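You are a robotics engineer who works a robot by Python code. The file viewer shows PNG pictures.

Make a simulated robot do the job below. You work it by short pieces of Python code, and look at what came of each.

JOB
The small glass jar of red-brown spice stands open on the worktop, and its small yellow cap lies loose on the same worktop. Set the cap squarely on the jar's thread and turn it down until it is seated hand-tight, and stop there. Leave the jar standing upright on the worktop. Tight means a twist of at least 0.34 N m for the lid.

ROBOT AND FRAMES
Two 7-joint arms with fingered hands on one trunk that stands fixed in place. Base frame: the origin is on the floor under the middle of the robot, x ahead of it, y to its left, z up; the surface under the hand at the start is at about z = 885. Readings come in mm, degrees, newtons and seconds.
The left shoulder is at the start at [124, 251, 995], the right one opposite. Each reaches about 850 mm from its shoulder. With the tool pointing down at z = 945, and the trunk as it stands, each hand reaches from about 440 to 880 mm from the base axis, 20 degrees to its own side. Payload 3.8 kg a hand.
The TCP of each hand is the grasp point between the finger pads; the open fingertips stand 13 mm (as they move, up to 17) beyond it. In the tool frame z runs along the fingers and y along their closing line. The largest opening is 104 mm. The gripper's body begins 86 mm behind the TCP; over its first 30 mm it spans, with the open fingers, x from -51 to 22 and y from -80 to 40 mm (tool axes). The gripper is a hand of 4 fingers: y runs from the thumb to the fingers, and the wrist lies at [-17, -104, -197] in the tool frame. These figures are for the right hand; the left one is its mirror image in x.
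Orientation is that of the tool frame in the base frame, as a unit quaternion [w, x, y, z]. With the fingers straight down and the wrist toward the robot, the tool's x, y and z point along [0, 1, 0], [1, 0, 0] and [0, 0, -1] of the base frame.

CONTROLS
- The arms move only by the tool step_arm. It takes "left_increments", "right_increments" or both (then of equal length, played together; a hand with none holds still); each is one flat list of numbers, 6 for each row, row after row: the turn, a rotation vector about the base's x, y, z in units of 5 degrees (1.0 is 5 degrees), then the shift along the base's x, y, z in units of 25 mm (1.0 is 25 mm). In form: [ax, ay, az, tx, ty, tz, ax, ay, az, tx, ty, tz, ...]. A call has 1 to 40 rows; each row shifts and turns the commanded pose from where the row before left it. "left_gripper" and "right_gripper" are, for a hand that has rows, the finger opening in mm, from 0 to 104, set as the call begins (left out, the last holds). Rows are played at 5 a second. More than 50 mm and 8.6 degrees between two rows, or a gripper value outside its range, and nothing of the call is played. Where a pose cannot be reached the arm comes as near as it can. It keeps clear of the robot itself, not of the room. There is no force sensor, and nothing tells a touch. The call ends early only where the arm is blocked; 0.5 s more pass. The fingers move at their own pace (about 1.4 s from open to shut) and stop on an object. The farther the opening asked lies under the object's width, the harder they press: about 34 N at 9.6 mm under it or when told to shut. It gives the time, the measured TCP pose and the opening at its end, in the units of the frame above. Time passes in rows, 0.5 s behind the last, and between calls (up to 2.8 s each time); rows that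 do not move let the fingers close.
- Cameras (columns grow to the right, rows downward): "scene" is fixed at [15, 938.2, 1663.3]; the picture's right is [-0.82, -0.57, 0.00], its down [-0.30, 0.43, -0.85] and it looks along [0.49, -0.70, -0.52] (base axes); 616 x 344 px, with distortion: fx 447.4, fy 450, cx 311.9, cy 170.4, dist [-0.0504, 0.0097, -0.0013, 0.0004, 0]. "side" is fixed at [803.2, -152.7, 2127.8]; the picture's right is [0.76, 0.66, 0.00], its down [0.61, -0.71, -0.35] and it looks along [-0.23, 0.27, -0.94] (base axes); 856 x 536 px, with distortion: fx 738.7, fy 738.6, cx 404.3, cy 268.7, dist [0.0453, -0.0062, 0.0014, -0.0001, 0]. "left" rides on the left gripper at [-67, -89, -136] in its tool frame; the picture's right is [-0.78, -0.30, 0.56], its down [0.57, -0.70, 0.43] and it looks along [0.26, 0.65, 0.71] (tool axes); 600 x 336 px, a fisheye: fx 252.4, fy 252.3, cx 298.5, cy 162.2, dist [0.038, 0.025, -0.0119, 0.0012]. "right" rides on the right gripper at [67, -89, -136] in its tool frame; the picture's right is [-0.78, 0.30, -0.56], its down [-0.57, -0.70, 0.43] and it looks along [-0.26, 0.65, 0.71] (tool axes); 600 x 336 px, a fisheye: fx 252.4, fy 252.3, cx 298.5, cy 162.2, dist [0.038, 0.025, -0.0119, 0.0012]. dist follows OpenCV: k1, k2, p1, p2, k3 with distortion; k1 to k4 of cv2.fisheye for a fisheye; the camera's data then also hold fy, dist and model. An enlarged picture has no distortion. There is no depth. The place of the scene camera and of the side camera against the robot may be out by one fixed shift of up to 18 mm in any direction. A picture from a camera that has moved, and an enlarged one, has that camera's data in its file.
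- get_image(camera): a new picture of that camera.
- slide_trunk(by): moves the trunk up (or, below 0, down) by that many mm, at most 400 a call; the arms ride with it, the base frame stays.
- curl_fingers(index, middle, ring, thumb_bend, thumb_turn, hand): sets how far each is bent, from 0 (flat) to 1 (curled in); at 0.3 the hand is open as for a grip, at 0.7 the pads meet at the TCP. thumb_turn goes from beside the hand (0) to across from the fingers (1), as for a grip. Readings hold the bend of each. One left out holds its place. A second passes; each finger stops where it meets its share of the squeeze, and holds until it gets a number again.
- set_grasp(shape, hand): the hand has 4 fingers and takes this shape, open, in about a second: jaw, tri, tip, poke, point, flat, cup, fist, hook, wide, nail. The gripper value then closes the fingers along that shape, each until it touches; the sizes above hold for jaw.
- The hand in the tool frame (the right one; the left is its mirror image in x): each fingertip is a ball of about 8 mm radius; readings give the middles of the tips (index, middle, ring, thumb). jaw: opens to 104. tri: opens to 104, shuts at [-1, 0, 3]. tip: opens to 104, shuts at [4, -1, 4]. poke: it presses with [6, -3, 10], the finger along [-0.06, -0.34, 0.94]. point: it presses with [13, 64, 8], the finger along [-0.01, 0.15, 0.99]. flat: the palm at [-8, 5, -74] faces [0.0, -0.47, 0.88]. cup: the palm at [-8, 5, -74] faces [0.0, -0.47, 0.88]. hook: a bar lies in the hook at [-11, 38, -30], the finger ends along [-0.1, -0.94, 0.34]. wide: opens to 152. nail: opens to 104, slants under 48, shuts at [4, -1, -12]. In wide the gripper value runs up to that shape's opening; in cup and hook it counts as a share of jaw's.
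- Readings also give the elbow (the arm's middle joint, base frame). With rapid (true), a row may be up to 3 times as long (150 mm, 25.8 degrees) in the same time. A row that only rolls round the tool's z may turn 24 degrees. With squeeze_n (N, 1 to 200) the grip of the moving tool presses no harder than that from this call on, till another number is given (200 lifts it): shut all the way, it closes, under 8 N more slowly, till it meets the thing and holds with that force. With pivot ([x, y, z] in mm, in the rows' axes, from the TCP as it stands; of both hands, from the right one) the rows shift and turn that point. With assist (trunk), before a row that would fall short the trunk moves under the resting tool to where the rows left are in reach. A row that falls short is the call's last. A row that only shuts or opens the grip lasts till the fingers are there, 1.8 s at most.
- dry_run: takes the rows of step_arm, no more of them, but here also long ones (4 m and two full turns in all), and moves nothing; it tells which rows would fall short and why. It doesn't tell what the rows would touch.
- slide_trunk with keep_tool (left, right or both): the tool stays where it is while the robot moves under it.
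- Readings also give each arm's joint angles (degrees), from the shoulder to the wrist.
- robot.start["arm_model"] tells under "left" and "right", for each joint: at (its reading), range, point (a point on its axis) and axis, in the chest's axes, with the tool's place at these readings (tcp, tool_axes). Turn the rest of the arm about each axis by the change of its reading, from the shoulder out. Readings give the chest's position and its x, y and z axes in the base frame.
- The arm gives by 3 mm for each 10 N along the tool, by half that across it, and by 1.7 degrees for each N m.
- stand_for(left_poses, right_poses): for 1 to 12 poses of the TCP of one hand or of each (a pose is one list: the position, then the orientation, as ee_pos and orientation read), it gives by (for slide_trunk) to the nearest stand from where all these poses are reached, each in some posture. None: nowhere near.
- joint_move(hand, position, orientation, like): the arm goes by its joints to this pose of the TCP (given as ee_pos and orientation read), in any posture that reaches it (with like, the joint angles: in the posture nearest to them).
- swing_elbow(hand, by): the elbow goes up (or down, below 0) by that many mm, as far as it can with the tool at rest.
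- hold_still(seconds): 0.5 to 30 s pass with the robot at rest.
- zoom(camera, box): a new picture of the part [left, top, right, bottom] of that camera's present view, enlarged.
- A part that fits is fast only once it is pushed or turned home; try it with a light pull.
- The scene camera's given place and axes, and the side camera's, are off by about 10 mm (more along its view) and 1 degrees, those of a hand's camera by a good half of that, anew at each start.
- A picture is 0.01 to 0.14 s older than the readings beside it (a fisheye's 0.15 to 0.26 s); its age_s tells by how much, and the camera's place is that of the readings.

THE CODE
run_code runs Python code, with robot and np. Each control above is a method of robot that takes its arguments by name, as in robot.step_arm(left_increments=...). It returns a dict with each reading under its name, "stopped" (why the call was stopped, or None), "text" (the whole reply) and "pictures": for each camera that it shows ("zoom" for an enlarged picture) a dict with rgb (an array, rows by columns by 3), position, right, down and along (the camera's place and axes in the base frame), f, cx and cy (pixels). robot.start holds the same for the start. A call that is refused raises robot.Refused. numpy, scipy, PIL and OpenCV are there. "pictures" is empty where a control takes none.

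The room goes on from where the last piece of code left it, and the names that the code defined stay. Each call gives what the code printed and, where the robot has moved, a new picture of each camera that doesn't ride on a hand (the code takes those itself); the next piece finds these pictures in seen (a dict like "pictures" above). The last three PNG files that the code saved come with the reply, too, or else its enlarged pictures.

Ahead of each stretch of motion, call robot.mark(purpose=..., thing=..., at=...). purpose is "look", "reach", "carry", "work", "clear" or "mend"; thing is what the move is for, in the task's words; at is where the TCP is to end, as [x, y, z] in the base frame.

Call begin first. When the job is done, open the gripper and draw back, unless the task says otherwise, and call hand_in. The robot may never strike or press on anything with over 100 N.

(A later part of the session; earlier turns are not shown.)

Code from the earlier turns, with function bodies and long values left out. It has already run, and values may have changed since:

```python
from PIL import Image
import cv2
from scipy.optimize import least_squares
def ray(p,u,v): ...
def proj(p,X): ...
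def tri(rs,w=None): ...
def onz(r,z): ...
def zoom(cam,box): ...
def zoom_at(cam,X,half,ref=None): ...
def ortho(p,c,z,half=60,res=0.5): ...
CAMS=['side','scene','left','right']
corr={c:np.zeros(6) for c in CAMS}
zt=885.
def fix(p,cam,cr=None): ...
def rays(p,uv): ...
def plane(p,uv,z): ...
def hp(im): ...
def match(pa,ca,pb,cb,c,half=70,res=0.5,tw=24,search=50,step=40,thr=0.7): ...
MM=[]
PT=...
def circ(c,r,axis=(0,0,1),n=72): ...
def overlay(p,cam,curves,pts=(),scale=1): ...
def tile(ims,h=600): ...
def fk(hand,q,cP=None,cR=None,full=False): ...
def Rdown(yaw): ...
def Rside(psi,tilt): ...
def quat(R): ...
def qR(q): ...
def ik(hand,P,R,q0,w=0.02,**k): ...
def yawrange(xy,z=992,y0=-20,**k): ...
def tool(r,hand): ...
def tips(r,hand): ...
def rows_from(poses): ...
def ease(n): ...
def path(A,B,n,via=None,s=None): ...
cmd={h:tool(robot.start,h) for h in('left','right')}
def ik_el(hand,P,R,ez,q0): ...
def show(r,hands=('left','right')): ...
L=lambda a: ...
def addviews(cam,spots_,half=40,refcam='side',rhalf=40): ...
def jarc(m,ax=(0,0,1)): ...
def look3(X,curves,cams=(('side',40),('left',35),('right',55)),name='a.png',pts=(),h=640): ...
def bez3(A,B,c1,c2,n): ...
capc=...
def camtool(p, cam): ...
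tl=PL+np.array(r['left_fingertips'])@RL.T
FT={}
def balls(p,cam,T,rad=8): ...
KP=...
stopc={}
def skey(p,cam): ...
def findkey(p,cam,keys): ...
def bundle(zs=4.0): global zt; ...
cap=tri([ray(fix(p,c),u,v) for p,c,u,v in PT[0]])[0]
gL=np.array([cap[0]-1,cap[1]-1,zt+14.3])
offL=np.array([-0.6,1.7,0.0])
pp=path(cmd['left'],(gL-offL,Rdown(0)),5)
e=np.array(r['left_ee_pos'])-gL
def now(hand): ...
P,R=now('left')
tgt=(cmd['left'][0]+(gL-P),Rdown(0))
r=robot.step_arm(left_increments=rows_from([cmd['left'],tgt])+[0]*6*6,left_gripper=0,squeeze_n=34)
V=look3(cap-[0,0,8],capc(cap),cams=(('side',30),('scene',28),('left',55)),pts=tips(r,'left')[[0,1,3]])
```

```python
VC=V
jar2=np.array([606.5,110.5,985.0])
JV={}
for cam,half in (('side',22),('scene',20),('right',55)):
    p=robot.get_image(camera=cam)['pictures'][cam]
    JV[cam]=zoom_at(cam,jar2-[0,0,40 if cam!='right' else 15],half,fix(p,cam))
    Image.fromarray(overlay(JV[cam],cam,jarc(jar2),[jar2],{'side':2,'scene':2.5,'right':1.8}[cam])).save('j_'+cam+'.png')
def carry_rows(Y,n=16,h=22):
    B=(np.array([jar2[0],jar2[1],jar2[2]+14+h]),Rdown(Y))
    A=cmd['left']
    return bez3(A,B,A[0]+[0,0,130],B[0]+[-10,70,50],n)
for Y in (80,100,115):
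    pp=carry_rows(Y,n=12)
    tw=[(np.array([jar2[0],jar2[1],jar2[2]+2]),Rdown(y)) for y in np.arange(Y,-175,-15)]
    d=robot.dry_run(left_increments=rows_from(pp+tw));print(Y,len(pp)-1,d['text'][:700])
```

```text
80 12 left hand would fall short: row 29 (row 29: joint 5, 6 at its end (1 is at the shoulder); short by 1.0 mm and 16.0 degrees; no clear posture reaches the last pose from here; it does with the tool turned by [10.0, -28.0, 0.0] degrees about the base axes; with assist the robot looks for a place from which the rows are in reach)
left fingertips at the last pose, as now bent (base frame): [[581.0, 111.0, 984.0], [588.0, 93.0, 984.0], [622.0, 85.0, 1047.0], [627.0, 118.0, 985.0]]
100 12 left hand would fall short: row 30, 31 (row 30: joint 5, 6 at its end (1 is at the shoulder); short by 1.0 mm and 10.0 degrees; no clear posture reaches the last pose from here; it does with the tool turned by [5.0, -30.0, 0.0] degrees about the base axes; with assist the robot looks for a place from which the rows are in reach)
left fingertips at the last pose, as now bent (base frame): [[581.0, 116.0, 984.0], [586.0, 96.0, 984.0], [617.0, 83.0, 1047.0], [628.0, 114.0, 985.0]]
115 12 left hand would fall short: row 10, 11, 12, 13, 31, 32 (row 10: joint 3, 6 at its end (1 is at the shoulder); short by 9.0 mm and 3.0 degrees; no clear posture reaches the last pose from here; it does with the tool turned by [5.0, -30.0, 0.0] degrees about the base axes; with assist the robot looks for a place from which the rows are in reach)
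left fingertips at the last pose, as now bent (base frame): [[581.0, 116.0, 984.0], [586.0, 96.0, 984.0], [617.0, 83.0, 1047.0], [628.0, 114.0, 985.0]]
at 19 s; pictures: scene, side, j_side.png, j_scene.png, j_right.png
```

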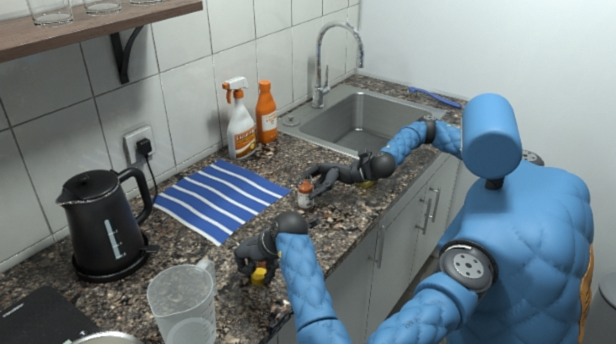

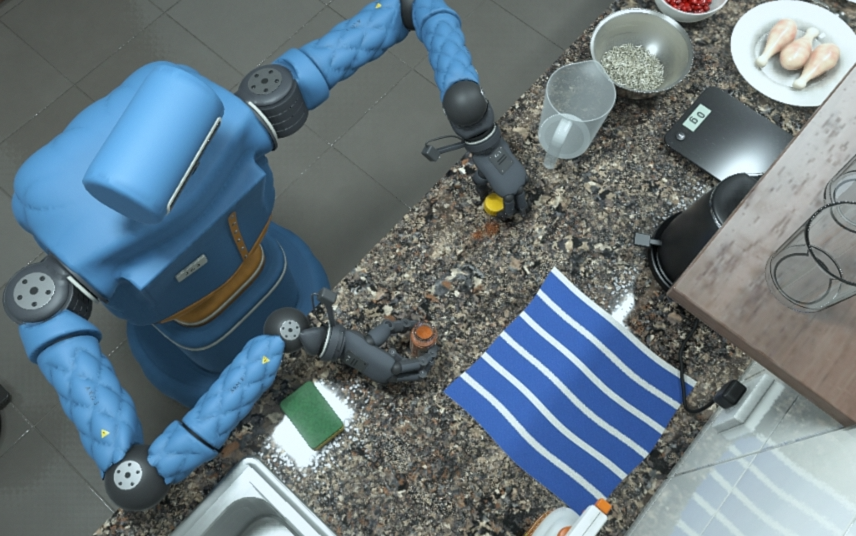

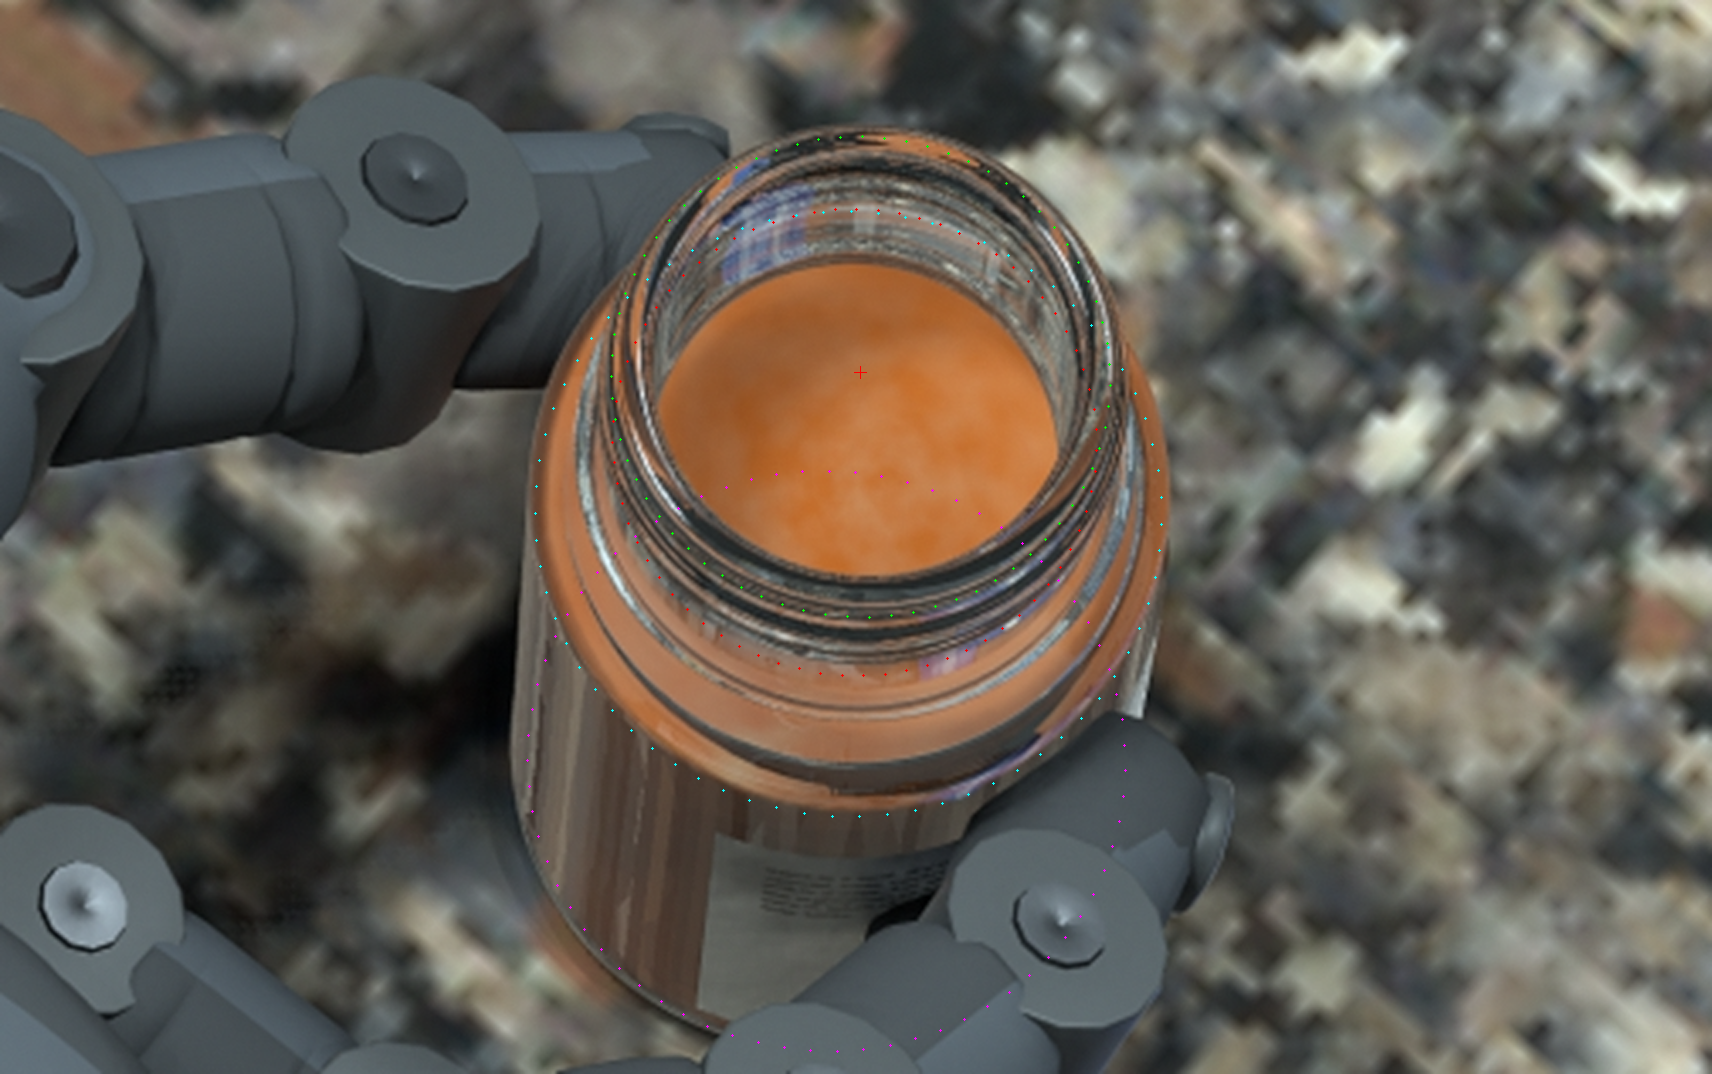

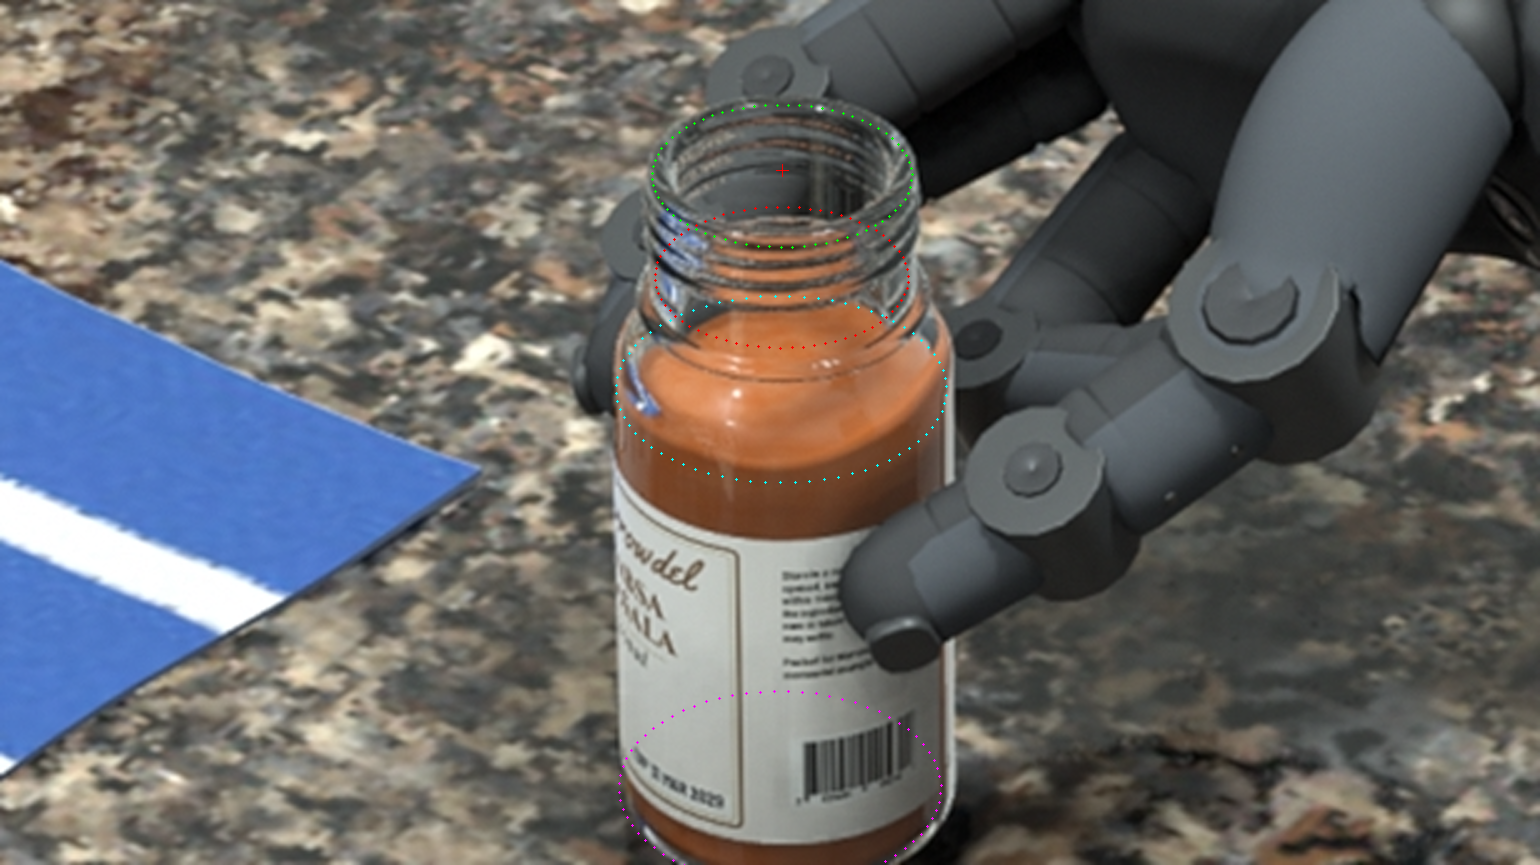

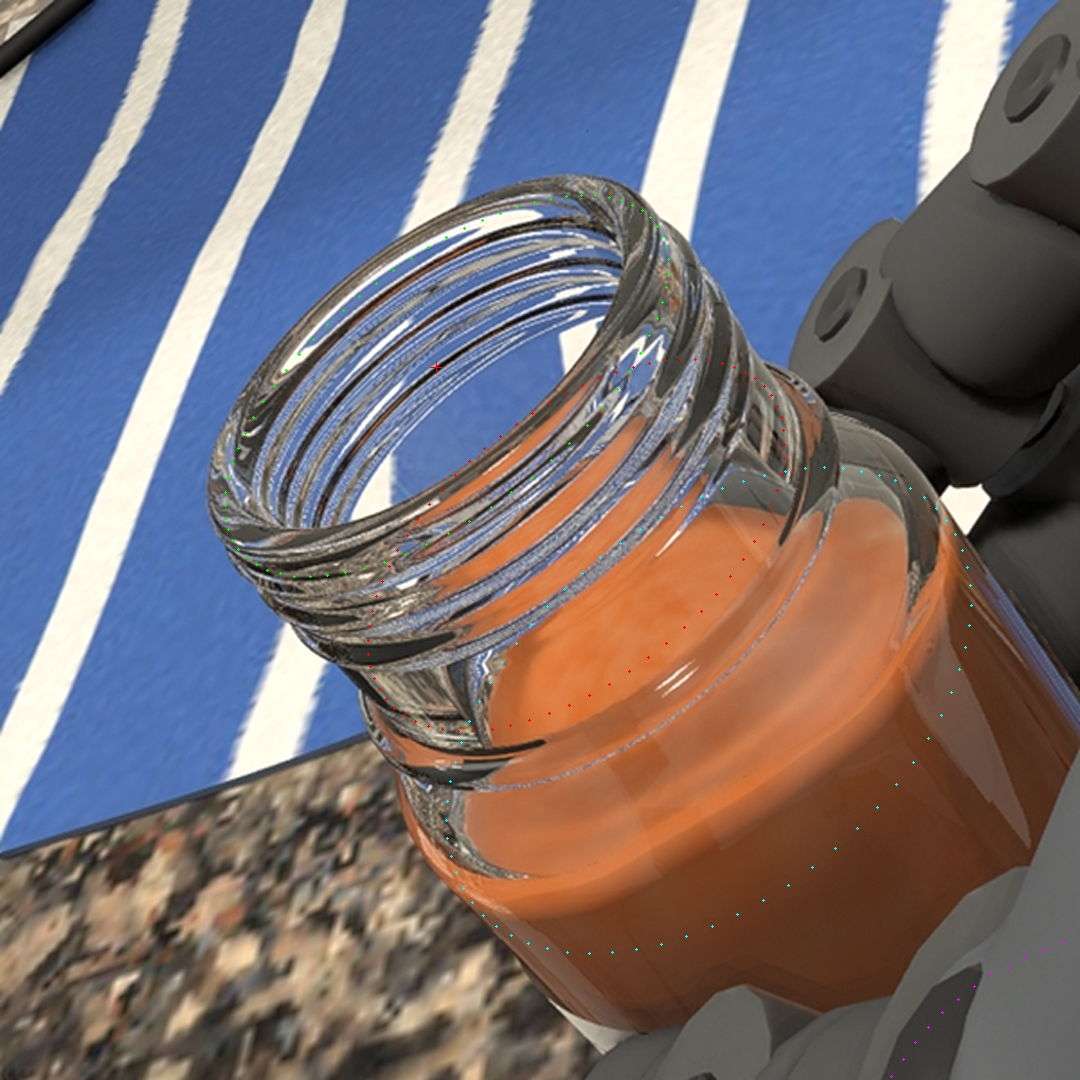

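```python
jar2=np.array([606.6,110.6,985.7])
PC,RC=camtool(VC['left'],'left')
cap_t=RC.T@(cap+[0.3,0.2,0.2]-PC);print('cap top in tool',cap_t)
Y0=95
B=(jar2+[0,0,17.5+8]-Rdown(Y0)@cap_t,Rdown(Y0));A=cmd['left']
pp=bez3(A,B,A[0]+[0,0,130],B[0]+[-8,55,45],17)
pp=[(p,Rdown(Y0*t)) for (p,_),t in zip(pp,np.clip(np.r_[0,ease(16)],0,1))]
pp[0]=A
d=robot.dry_run(left_increments=rows_from(pp));print(d['text'])
if 'every row is in reach' in d['text']:
    robot.mark(purpose='carry',thing='yellow cap',at=L(B[0]-[0,0,15]))
    r=robot.step_arm(left_increments=rows_from(pp));cmd['left']=pp[-1];show(r)
    P,R=now('left');print(P,B[0]);capn=P+R@cap_t
    V=look3(jar2+[0,0,5],capc(capn,-R[:,2])+jarc(jar2)[:1],cams=(('scene',22),('left',60),('right',70)))
```

```text
cap top in tool [ 0.73  0.96 -3.87]
every row is in reach
left fingertips at the last pose, as now bent (base frame): [[613.0, 134.0, 1004.0], [593.0, 131.0, 1005.0], [577.0, 100.0, 1067.0], [607.0, 87.0, 1005.0]]
t 23.2 stopped None
left [605.7, 109.6, 1009.9] [-0.002, -0.043, 0.999, 0.001] open 25.6 tri bend [0.59, 0.59, 1.0, 0.6, 1.0] 
   tips [[-8.5, 23.1, 4.4], [11.0, 21.7, 4.0], [30.4, -3.7, -64.2], [-0.2, -22.3, 2.9]] 
   q [149.7, -4.1, -127.7, 58.0, 121.4, -114.9, 134.7] elbow [372.0, 203.5, 1198.7]
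right [606.3, 105.0, 936.2] [-0.315, 0.683, 0.496, 0.434] open 28.4 tri bend [0.57, 0.57, 1.0, 0.6, 1.0] 
   tips [[9.0, 24.1, 3.9], [-10.5, 25.0, 4.1], [-30.1, -3.8, -64.3], [0.7, -26.9, 3.0]] 
   q [106.3, 20.4, -87.1, 114.8, 24.1, -65.1, 151.5] elbow [440.9, -334.6, 994.0]
chest [111.6, -0.4, 998.4]
[ 607.39  107.7  1010.09] [ 607.41  109.71 1007.33]
at 23 s; pictures: scene, side, a.png
```

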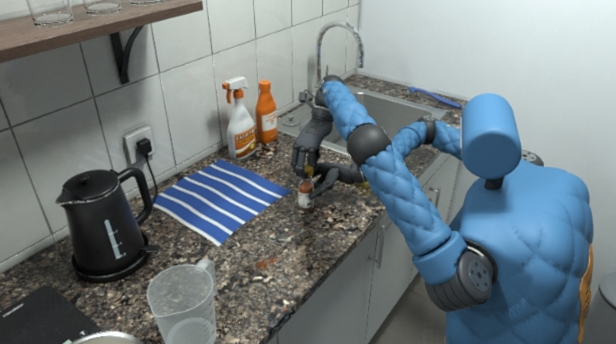

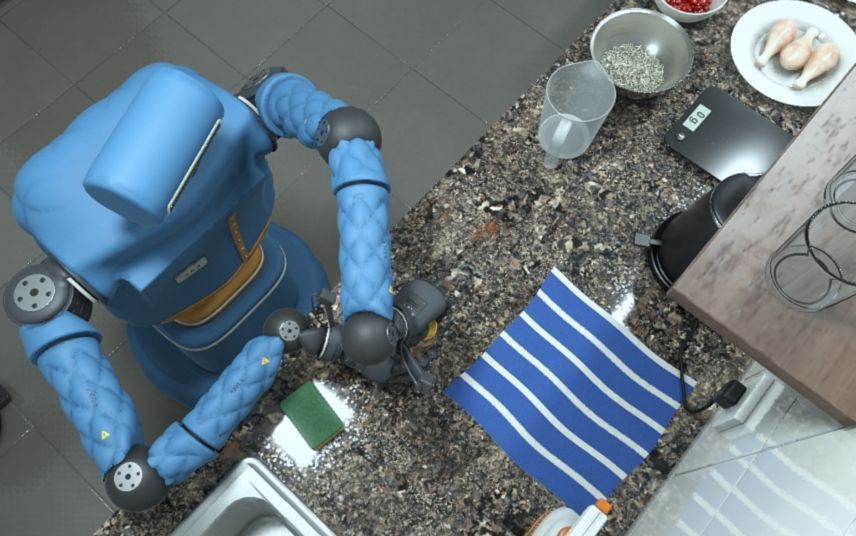

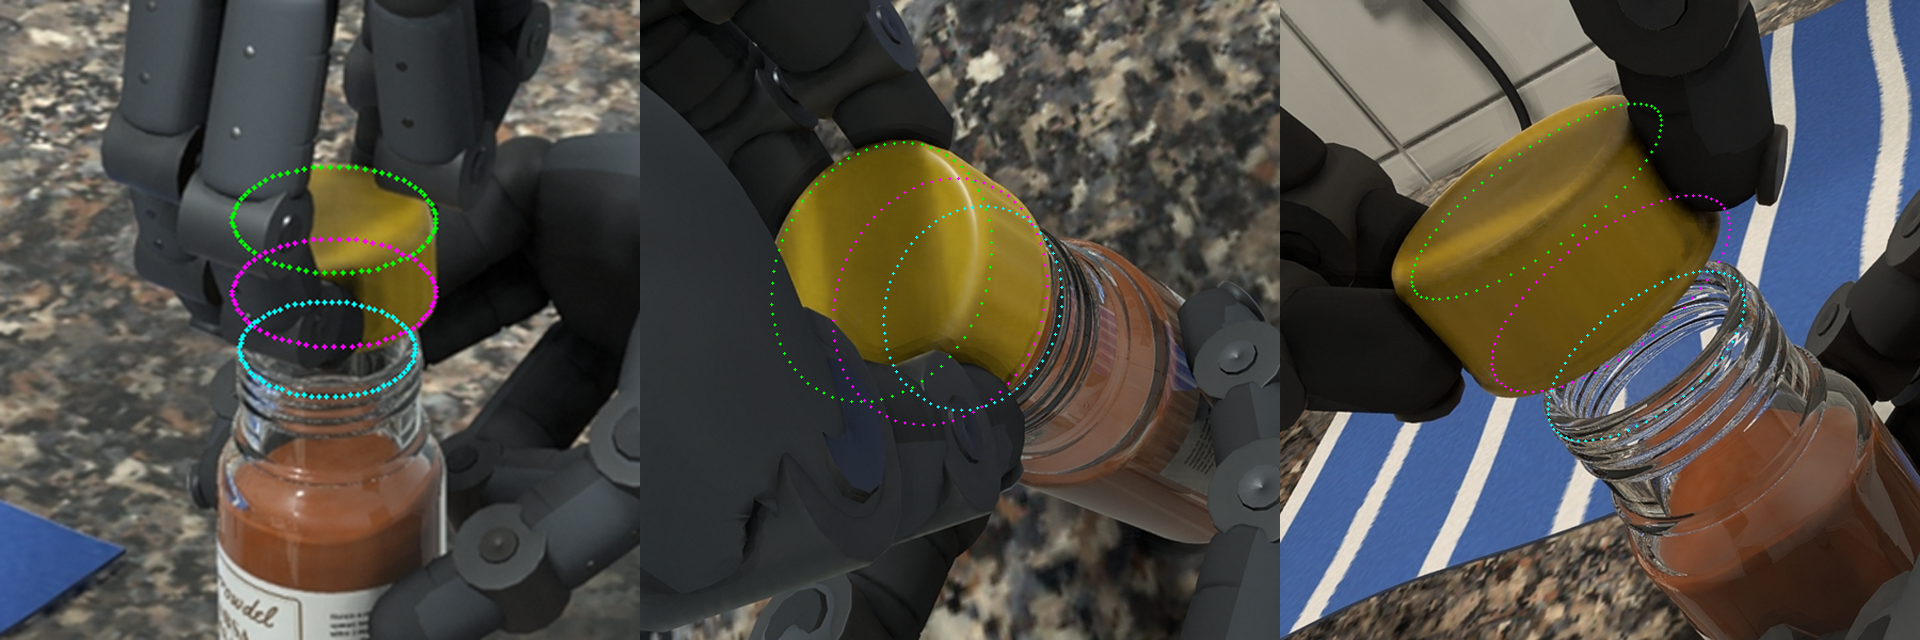

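```python
def grab(X,cams=(('scene',16),('left',52),('right',58))):
    out={}
    for cam,half in cams:
        p=robot.get_image(camera=cam)['pictures'][cam]
        out[cam]=zoom_at(cam,X,half,fix(p,cam))
    return out
def gam(im,g=0.7): return (255*(im/255.)**g).astype(np.uint8)
def big(p,name,s=2):
    im=cv2.resize(gam(p['rgb']),None,fx=s,fy=s,interpolation=cv2.INTER_CUBIC);Image.fromarray(im).save(name)
W=grab(jar2+[0,0,2])
big(W['scene'],'s.png',3);big(W['left'],'l.png');big(W['right'],'r.png')
print(now('right')[0],now('left')[0])
```

```text
[606.31 106.84 937.91] [ 607.39  107.7  1010.09]
at 23 s; pictures: s.png, l.png, r.png
```

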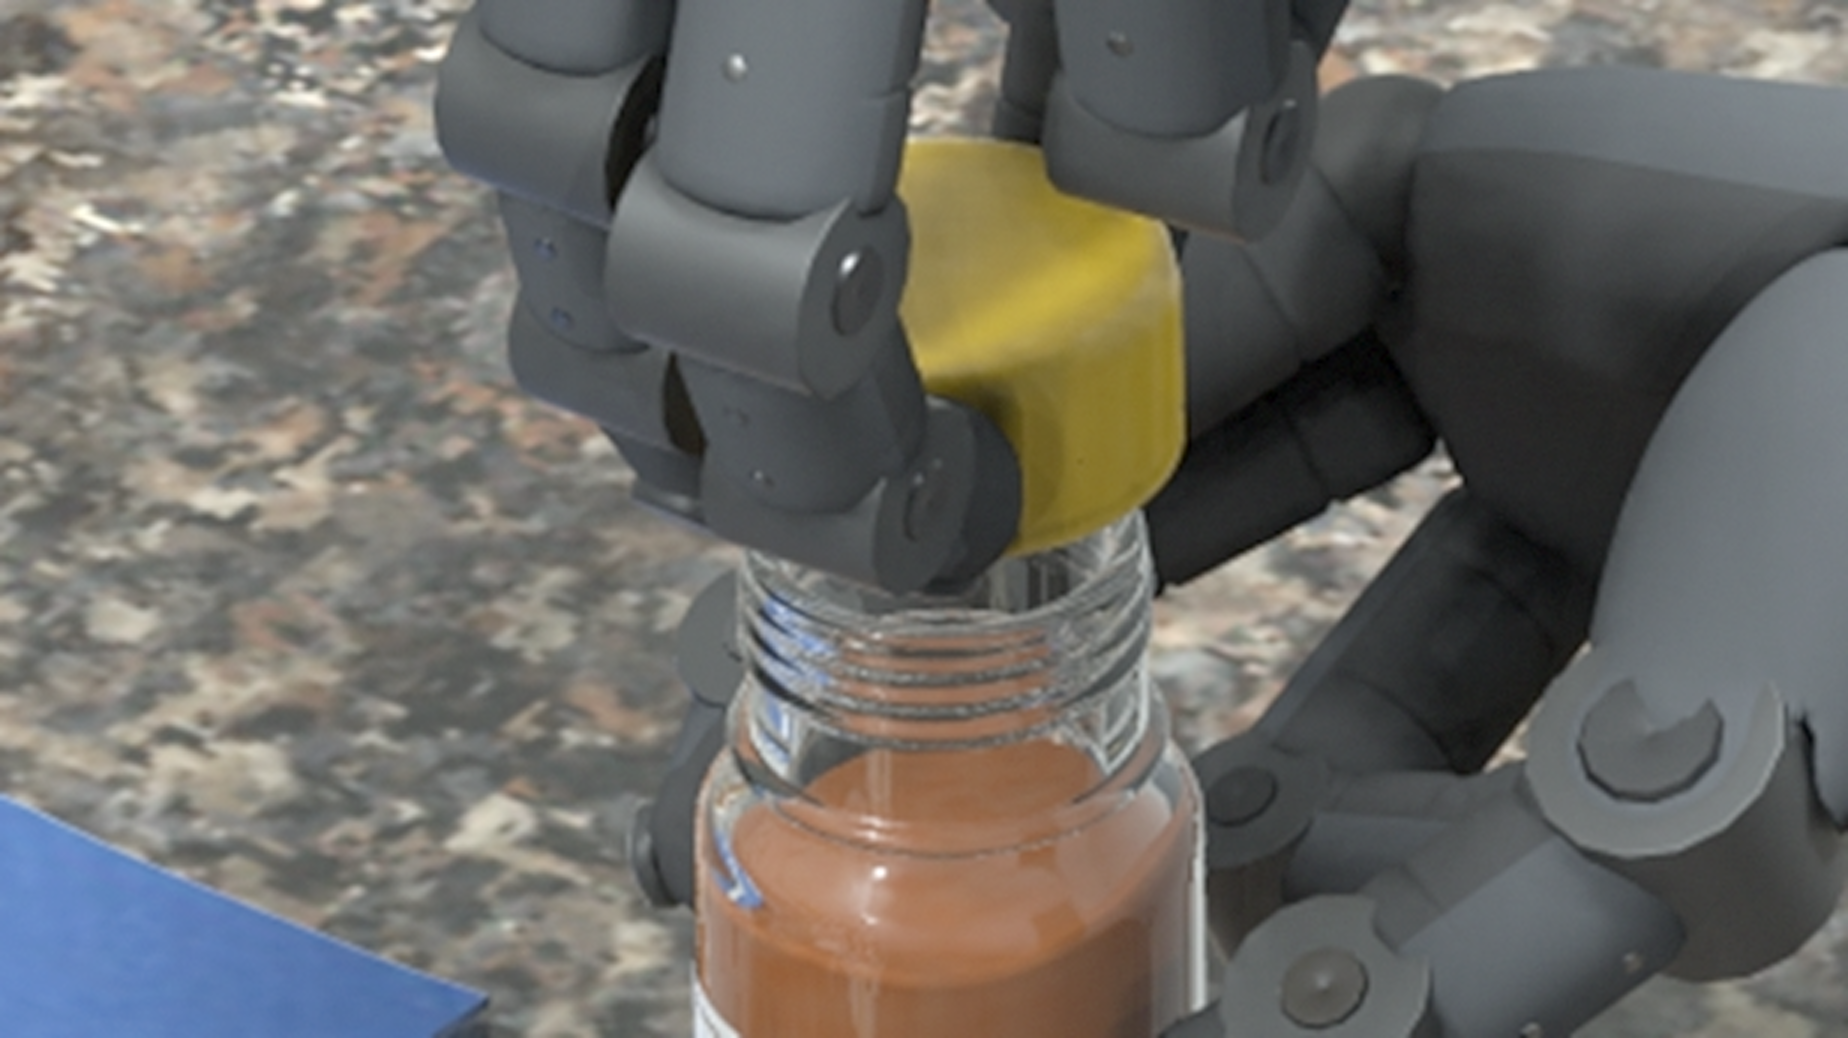

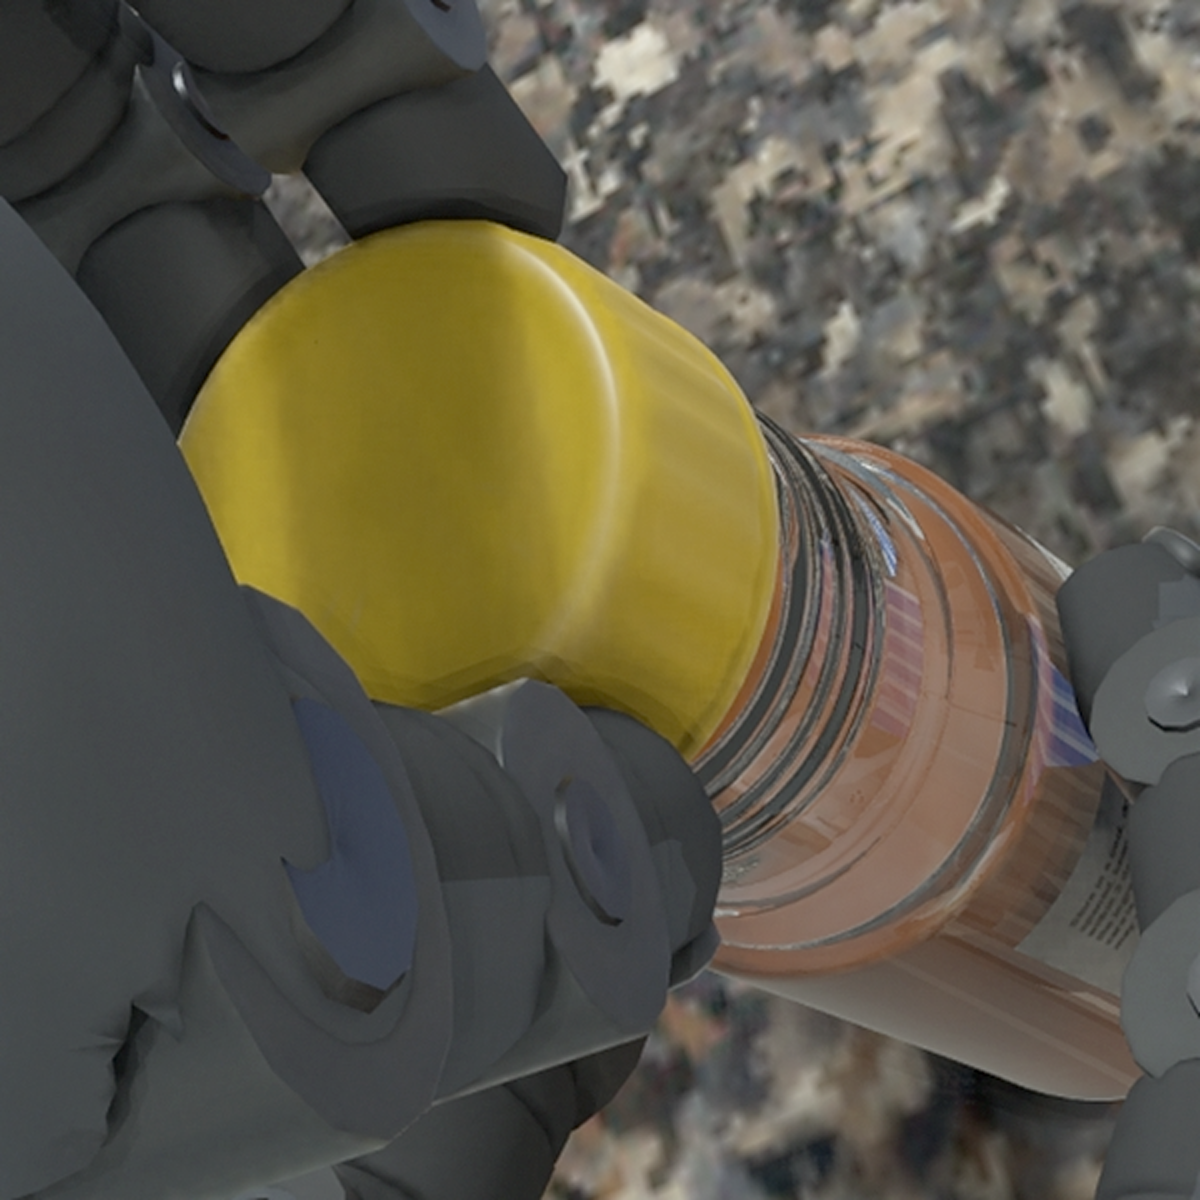

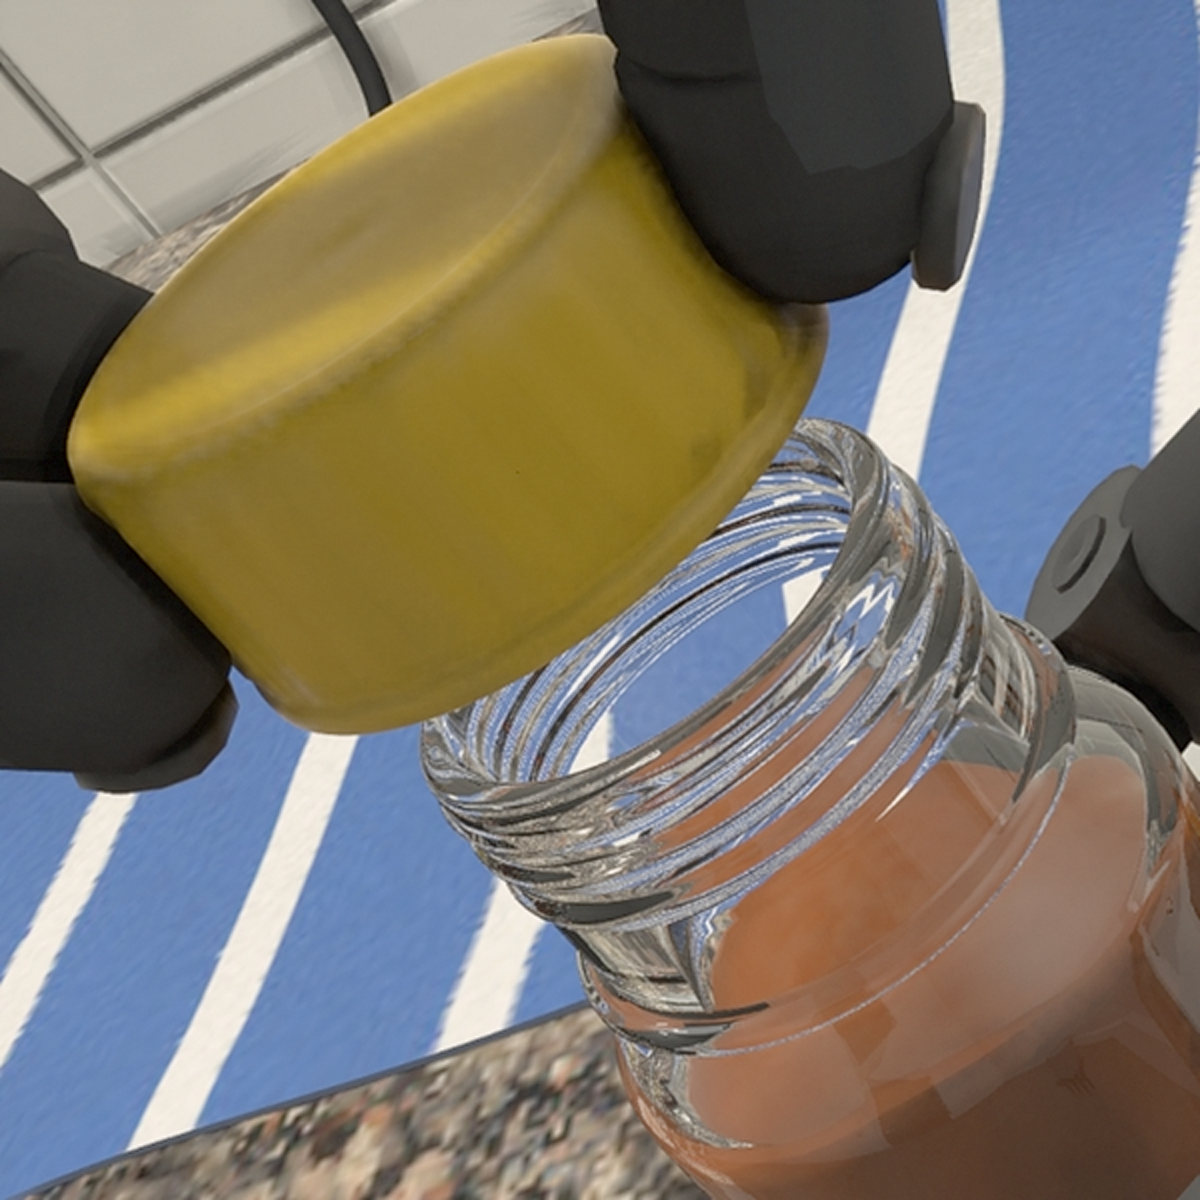

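```python
def axis(tx,ty):
    a=np.array([np.tan(np.radians(tx)),np.tan(np.radians(ty)),1]);return a/np.linalg.norm(a)
def sd_rays(o,D,top,a,R,H,rt,rb):
    t0=(top-o)@D.T
    T=t0[:,None]+np.linspace(-70,110,721)[None]
    X=o+D[:,None]*T[...,None]-top
    h=X@a;rho=np.linalg.norm(X-h[...,None]*a,axis=-1)
    hh=h+H/2;f=np.where(hh>0,rt,rb)
    q1=rho-(R-f);q2=np.abs(hh)-(H/2-f)
    sd=np.hypot(np.maximum(q1,0),np.maximum(q2,0))+np.minimum(np.maximum(q1,q2),0)-f
    return sd.min(1)
def fitrel(W,cp,nk,bd,cap0,jar0,verbose=True):
    cams=list(W)
    def res(x):
        r=[];ac=axis(*x[3:5]);aj=axis(*x[8:10])
        for i,c in enumerate(cams):
            q=fix(W[c],c,corr[c]+np.r_[0,0,0,x[15+2*i:17+2*i],0]);o=q['position'];sg=0.12 if c!='scene' else 0.2
            if c in cp: r.append(sd_rays(o,rays(q,cp[c]),x[0:3],ac,x[10],x[11],x[14],0.4)/sg)
            if c in nk: r.append(sd_rays(o,rays(q,nk[c]),x[5:8],aj,x[12],10,1.5,1)/0.25)
            if c in bd: r.append(sd_rays(o,rays(q,bd[c]),x[5:8]-aj*26,aj,x[13],74,5,3)/sg)
        return np.r_[np.concatenate(r),(x[10]-19.0)/.3,(x[11]-17.6)/.6,(x[12]-17)/.4,(x[13]-21.7)/.3,(x[14]-2)/1,x[15:]/1.0,(x[7]-jar0[2])/1.5,x[8:10]/1.0,x[3:5]/3]
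    x0=np.r_[cap0,0,0,jar0,0,0,19,17.6,17,21.7,2,np.zeros(2*len(cams))]
    s=least_squares(res,x0,loss='soft_l1',diff_step=None);x=s.x
    C=np.linalg.inv(s.jac.T@s.jac)
    ac=axis(*x[3:5]);aj=axis(*x[8:10]);bot=x[0:3]-ac*x[11]
    rel=bot-x[5:8];gap=rel@aj
    if verbose:
        print('cap top',x[:3],'tilt',x[3:5],'+-',np.sqrt(np.diag(C))[3:5],'\njar',x[5:8],'tilt',x[8:10],'+-',np.sqrt(np.diag(C))[8:10],'\ndims',x[10:15],'shifts',x[15:],'rms',np.sqrt(np.mean(s.fun**2)))
        print('cap bottom off axis',rel-gap*aj,'gap',gap)
    return x
A2=lambda l,s:(np.array(l,float)+0.5)/s-0.5
cp={'right':A2([(600,34),(560,36),(500,54),(400,101),(300,169),(200,250),(130,326),(85,400),(68,460),(80,500),(240,668),(290,718),(350,735),(420,724),(500,690),(600,627),(700,546),(780,453),(815,385),(829,330)],2),
    'left':A2([(190,420),(230,345),(290,280),(360,240),(440,220),(500,225),(560,243),(620,287),(680,328),(725,368),(758,420),(776,490),(777,560),(765,630),(735,700),(700,752)],2),
    'scene':A2([(920,140),(980,139),(1040,148),(1165,225),(1183,280),(1186,350),(1187,440),(1165,487),(1110,527),(1020,556)],3)}
nk={'right':A2([(805,419),(840,424),(870,445),(900,470),(925,500),(960,550),(420,740),(425,775),(455,830),(495,878)],2),
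    'left':A2([(760,412),(795,437)],2),'scene':A2([(738,590),(740,650),(1152,570),(1152,620)],3)}
bd={'right':A2([(650,1135),(700,1198),(1198,785)],2),'left':A2([(960,492),(1020,532),(1068,570),(800,1005),(900,1043),(1000,1080)],2),
    'scene':A2([(695,850),(693,1000),(1206,820),(1207,1000)],3)}
x=fitrel(W,cp,nk,bd,capn,jar2);xfit=x
def showfit(W,x,name='a.png'):
    ims=[]
    for i,c in enumerate(W):
        q=dict(W[c]);q['rgb']=gam(q['rgb']);q['position']=q['position']+x[15+2*i]*q['right']+x[16+2*i]*q['down']
        ac=axis(*x[3:5]);aj=axis(*x[8:10])
        im=overlay(q,c,[circ(x[:3]-ac*1,x[10]-0.3,ac),circ(x[:3]-ac*x[11],x[10],ac),circ(x[5:8]-aj*.5,x[12]-.4,aj),circ(x[5:8]-aj*31,x[13],aj)])
        H_,W_=im.shape[:2]
        ims.append(im[:,(W_-H_)//2:(W_+H_)//2] if W_>H_ else im)
    Image.fromarray(tile(ims,640)).save(name)
showfit(W,x)
```

```text
cap top [ 606.96  108.83 1014.78] tilt [0.1  0.87] +- [0.3  0.31] 
jar [607.38 108.75 985.97] tilt [0.89 0.32] +- [0.24 0.22] 
dims [19.46 18.22 17.3  21.7   2.6 ] shifts [-0.07 -1.33  0.01 -0.46  1.51 -0.52] rms 0.7607059167992771
cap bottom off axis [-0.61 -0.25  0.01] gap 10.581806337132049
at 23 s; pictures: a.png
```

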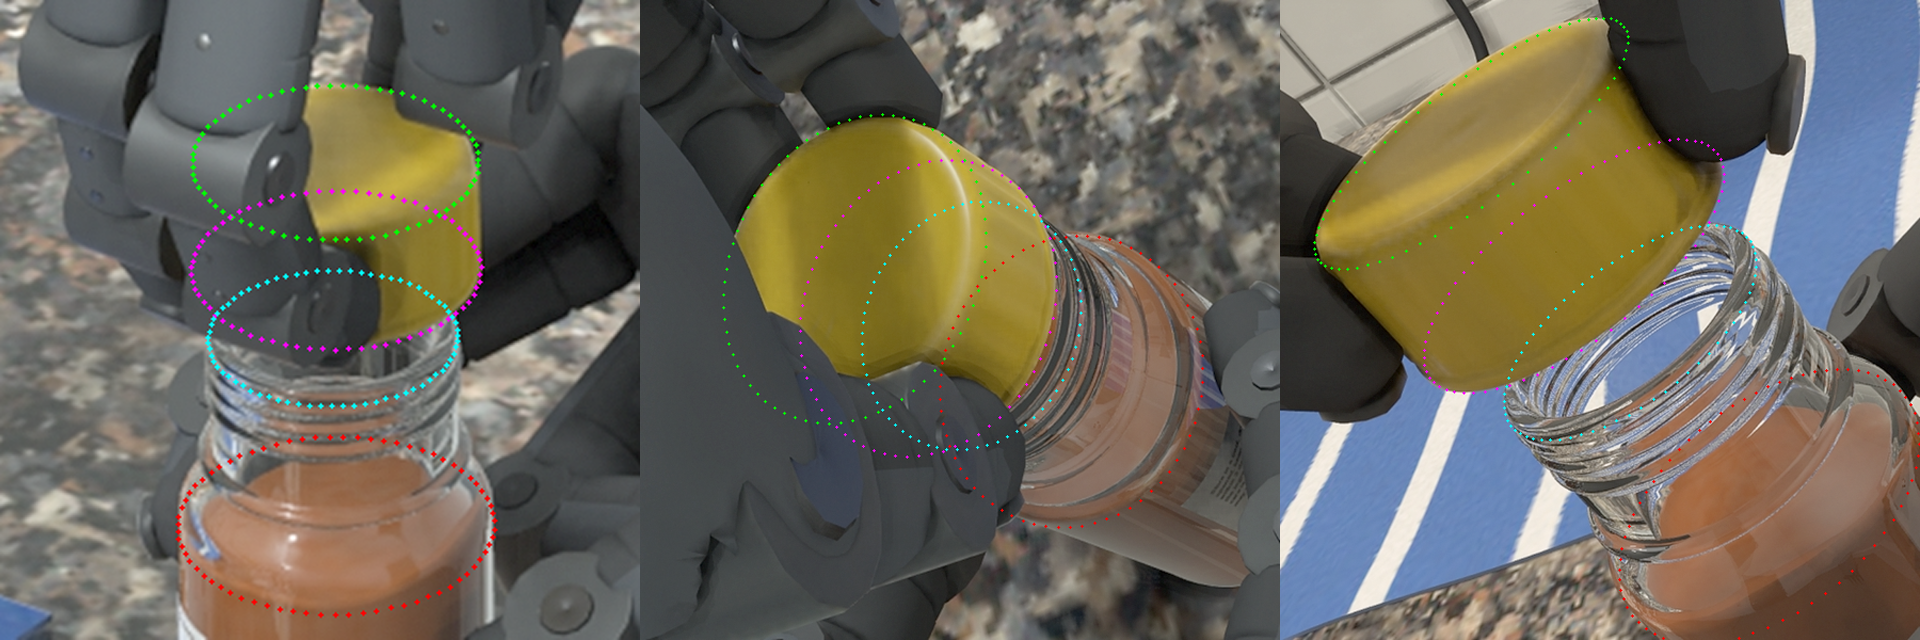

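```python
def yellow_pts(p,n=160):
    im=cv2.GaussianBlur(p['rgb'],(0,0),0.7).astype(float)
    R_,G_,B_=im[...,0],im[...,1],im[...,2]
    m=((np.minimum(R_,G_)-B_)/(R_+G_+B_+30)>0.105)&(G_>0.70*R_)&(G_<1.05*R_)
    m=cv2.morphologyEx(m.astype(np.uint8),cv2.MORPH_OPEN,np.ones((5,5),np.uint8))
    cs,_=cv2.findContours(m,cv2.RETR_EXTERNAL,cv2.CHAIN_APPROX_NONE);c=max(cs,key=cv2.contourArea)
    hull=cv2.convexHull(c);c=c[:,0].astype(float)
    h,w=m.shape
    k=[cv2.pointPolygonTest(hull,(float(a),float(b)),True)<2.0 and 2<a<w-3 and 2<b<h-3 for a,b in c]
    c=c[k];return c[::max(1,len(c)//n)]
def capfit(p,cam,x0,dims,free_dims=False,pts=None):
    q=fix(p,cam);pts=yellow_pts(p) if pts is None else pts;D=rays(q,pts);o=q['position']
    def res(x,D):
        if free_dims: return sd_rays(o,D,x0[:3],axis(*x0[3:5]),x[0],x[1],x[2],0.4)
        return sd_rays(o,D,x[:3],axis(*x[3:5]),dims[0],dims[1],dims[2],0.4)
    x=np.array(dims if free_dims else x0,float);keep=np.ones(len(D),bool)
    for sc in (0.6,0.2,0.1):
        x=least_squares(res,x,args=(D[keep],),loss='cauchy',f_scale=sc,diff_step=None).x
        keep=np.abs(res(x,D))<max(4*sc,0.35)
    return x,pts[keep],res(x,D)[keep].std()
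dims=np.array([xfit[10],xfit[11],xfit[14]])
xc,pts,sd=capfit(W['right'],'right',xfit[:5],dims);print(xc,len(pts),sd)
PR,RR=camtool(W['right'],'right')
# the cap in the right tool's frame now, and its fitted offset from the jar now
ac=axis(*xfit[3:5]);aj=axis(*xfit[8:10])
rel0=xfit[:3]-ac*xfit[11]-xfit[5:8]
bot0=xc[:3]-axis(*xc[3:5])*dims[1]
mouth_t=RR.T@(bot0-rel0-PR);ajar_t=RR.T@aj
def capstate(name='a.png',guess=None):
    p=robot.get_image(camera='right')['pictures']['right'];P,R=camtool(p,'right')
    mouth=P+R@mouth_t;a=R@ajar_t
    z=zoom_at('right',mouth+[0,0,2],58,fix(p,'right'))
    Pl,Rl=now('left');g=Pl+Rl@cap_t if guess is None else guess
    x,pts,sd=capfit(z,'right',np.r_[g,0,0],dims)
    b=x[:3]-axis(*x[3:5])*dims[1];rel=b-mouth;gap=rel@a
    print('cap bottom off axis',rel-gap*a,'gap %.2f'%gap,'cap tilt',x[3:5],'n',len(pts),'sd %.2f'%sd,'| left TCP',Pl,'right TCP',P)
    q=dict(z);q['rgb']=gam(z['rgb'])
    im=overlay(q,'right',[circ(b,dims[0],axis(*x[3:5])),circ(mouth-a*.5,16.9,a)],scale=1.5)
    for u,v in pts: cv2.circle(im,(int(u*1.5),int(v*1.5)),1,(255,0,0),-1)
    Image.fromarray(im).save(name)
    return rel-gap*a,gap,x,z
st=capstate()
```

```text
[ 607.37  110.94 1014.86   -0.08    0.62] 172 0.08298259505588772
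cap bottom off axis [-0.62 -0.28  0.01] gap 10.59 cap tilt [-0.1   0.72] n 173 sd 0.09 | left TCP [ 607.39  107.7  1010.09] right TCP [606.31 106.84 937.91]
at 23 s; pictures: a.png
```

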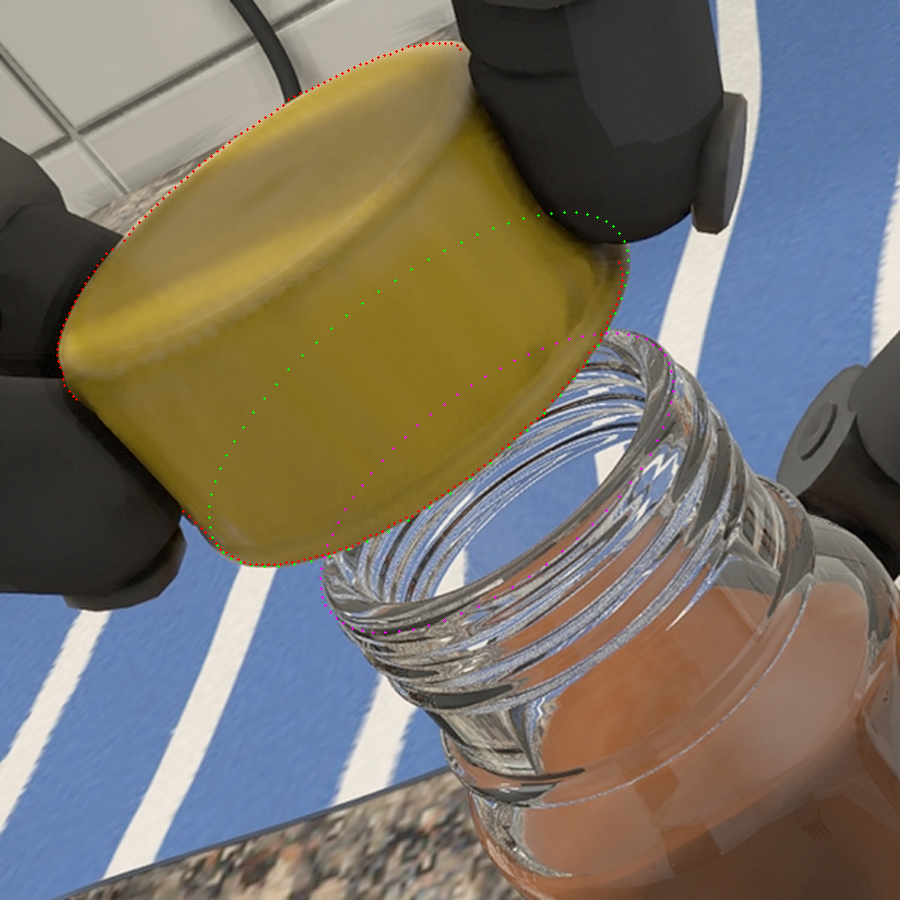

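```python
def moveL(d,yaw=None,n=3,**k):
    A=cmd['left'];B=(A[0]+np.array(d,float),A[1] if yaw is None else Rdown(yaw))
    pp=path(A,B,n);r=robot.step_arm(left_increments=rows_from(pp),**k);cmd['left']=pp[-1];return r
robot.mark(purpose='carry',thing='yellow cap',at=[608,108,988])
r=moveL([0.6,-0.2,-8.5],n=3);show(r)
st=capstate()
```

```text
t 24.3 stopped None
left [605.8, 110.6, 999.7] [-0.002, -0.043, 0.999, 0.001] open 25.6 tri bend [0.59, 0.59, 1.0, 0.6, 1.0] 
   tips [[-8.5, 23.1, 4.4], [11.0, 21.7, 4.0], [30.4, -3.7, -64.2], [-0.2, -22.3, 2.9]] 
   q [147.6, -3.0, -125.5, 59.6, 119.2, -114.8, 136.8] elbow [377.1, 211.0, 1195.1]
right [606.4, 105.0, 935.8] [-0.315, 0.683, 0.496, 0.434] open 27.9 tri bend [0.57, 0.57, 1.0, 0.6, 1.0] 
   tips [[9.0, 24.1, 3.9], [-10.5, 24.5, 3.4], [-30.1, -3.8, -64.3], [0.7, -27.2, 3.0]] 
   q [105.7, 20.4, -87.4, 114.5, 23.6, -64.7, 151.6] elbow [434.9, -335.5, 992.6]
chest [110.1, 0.1, 999.0]
cap bottom off axis [-0.98  0.66  0.01] gap 1.53 cap tilt [-0.09  0.43] n 170 sd 0.07 | left TCP [606.3  108.92 998.63] right TCP [606.46 106.84 937.46]
at 24 s; pictures: scene, side, a.png
```

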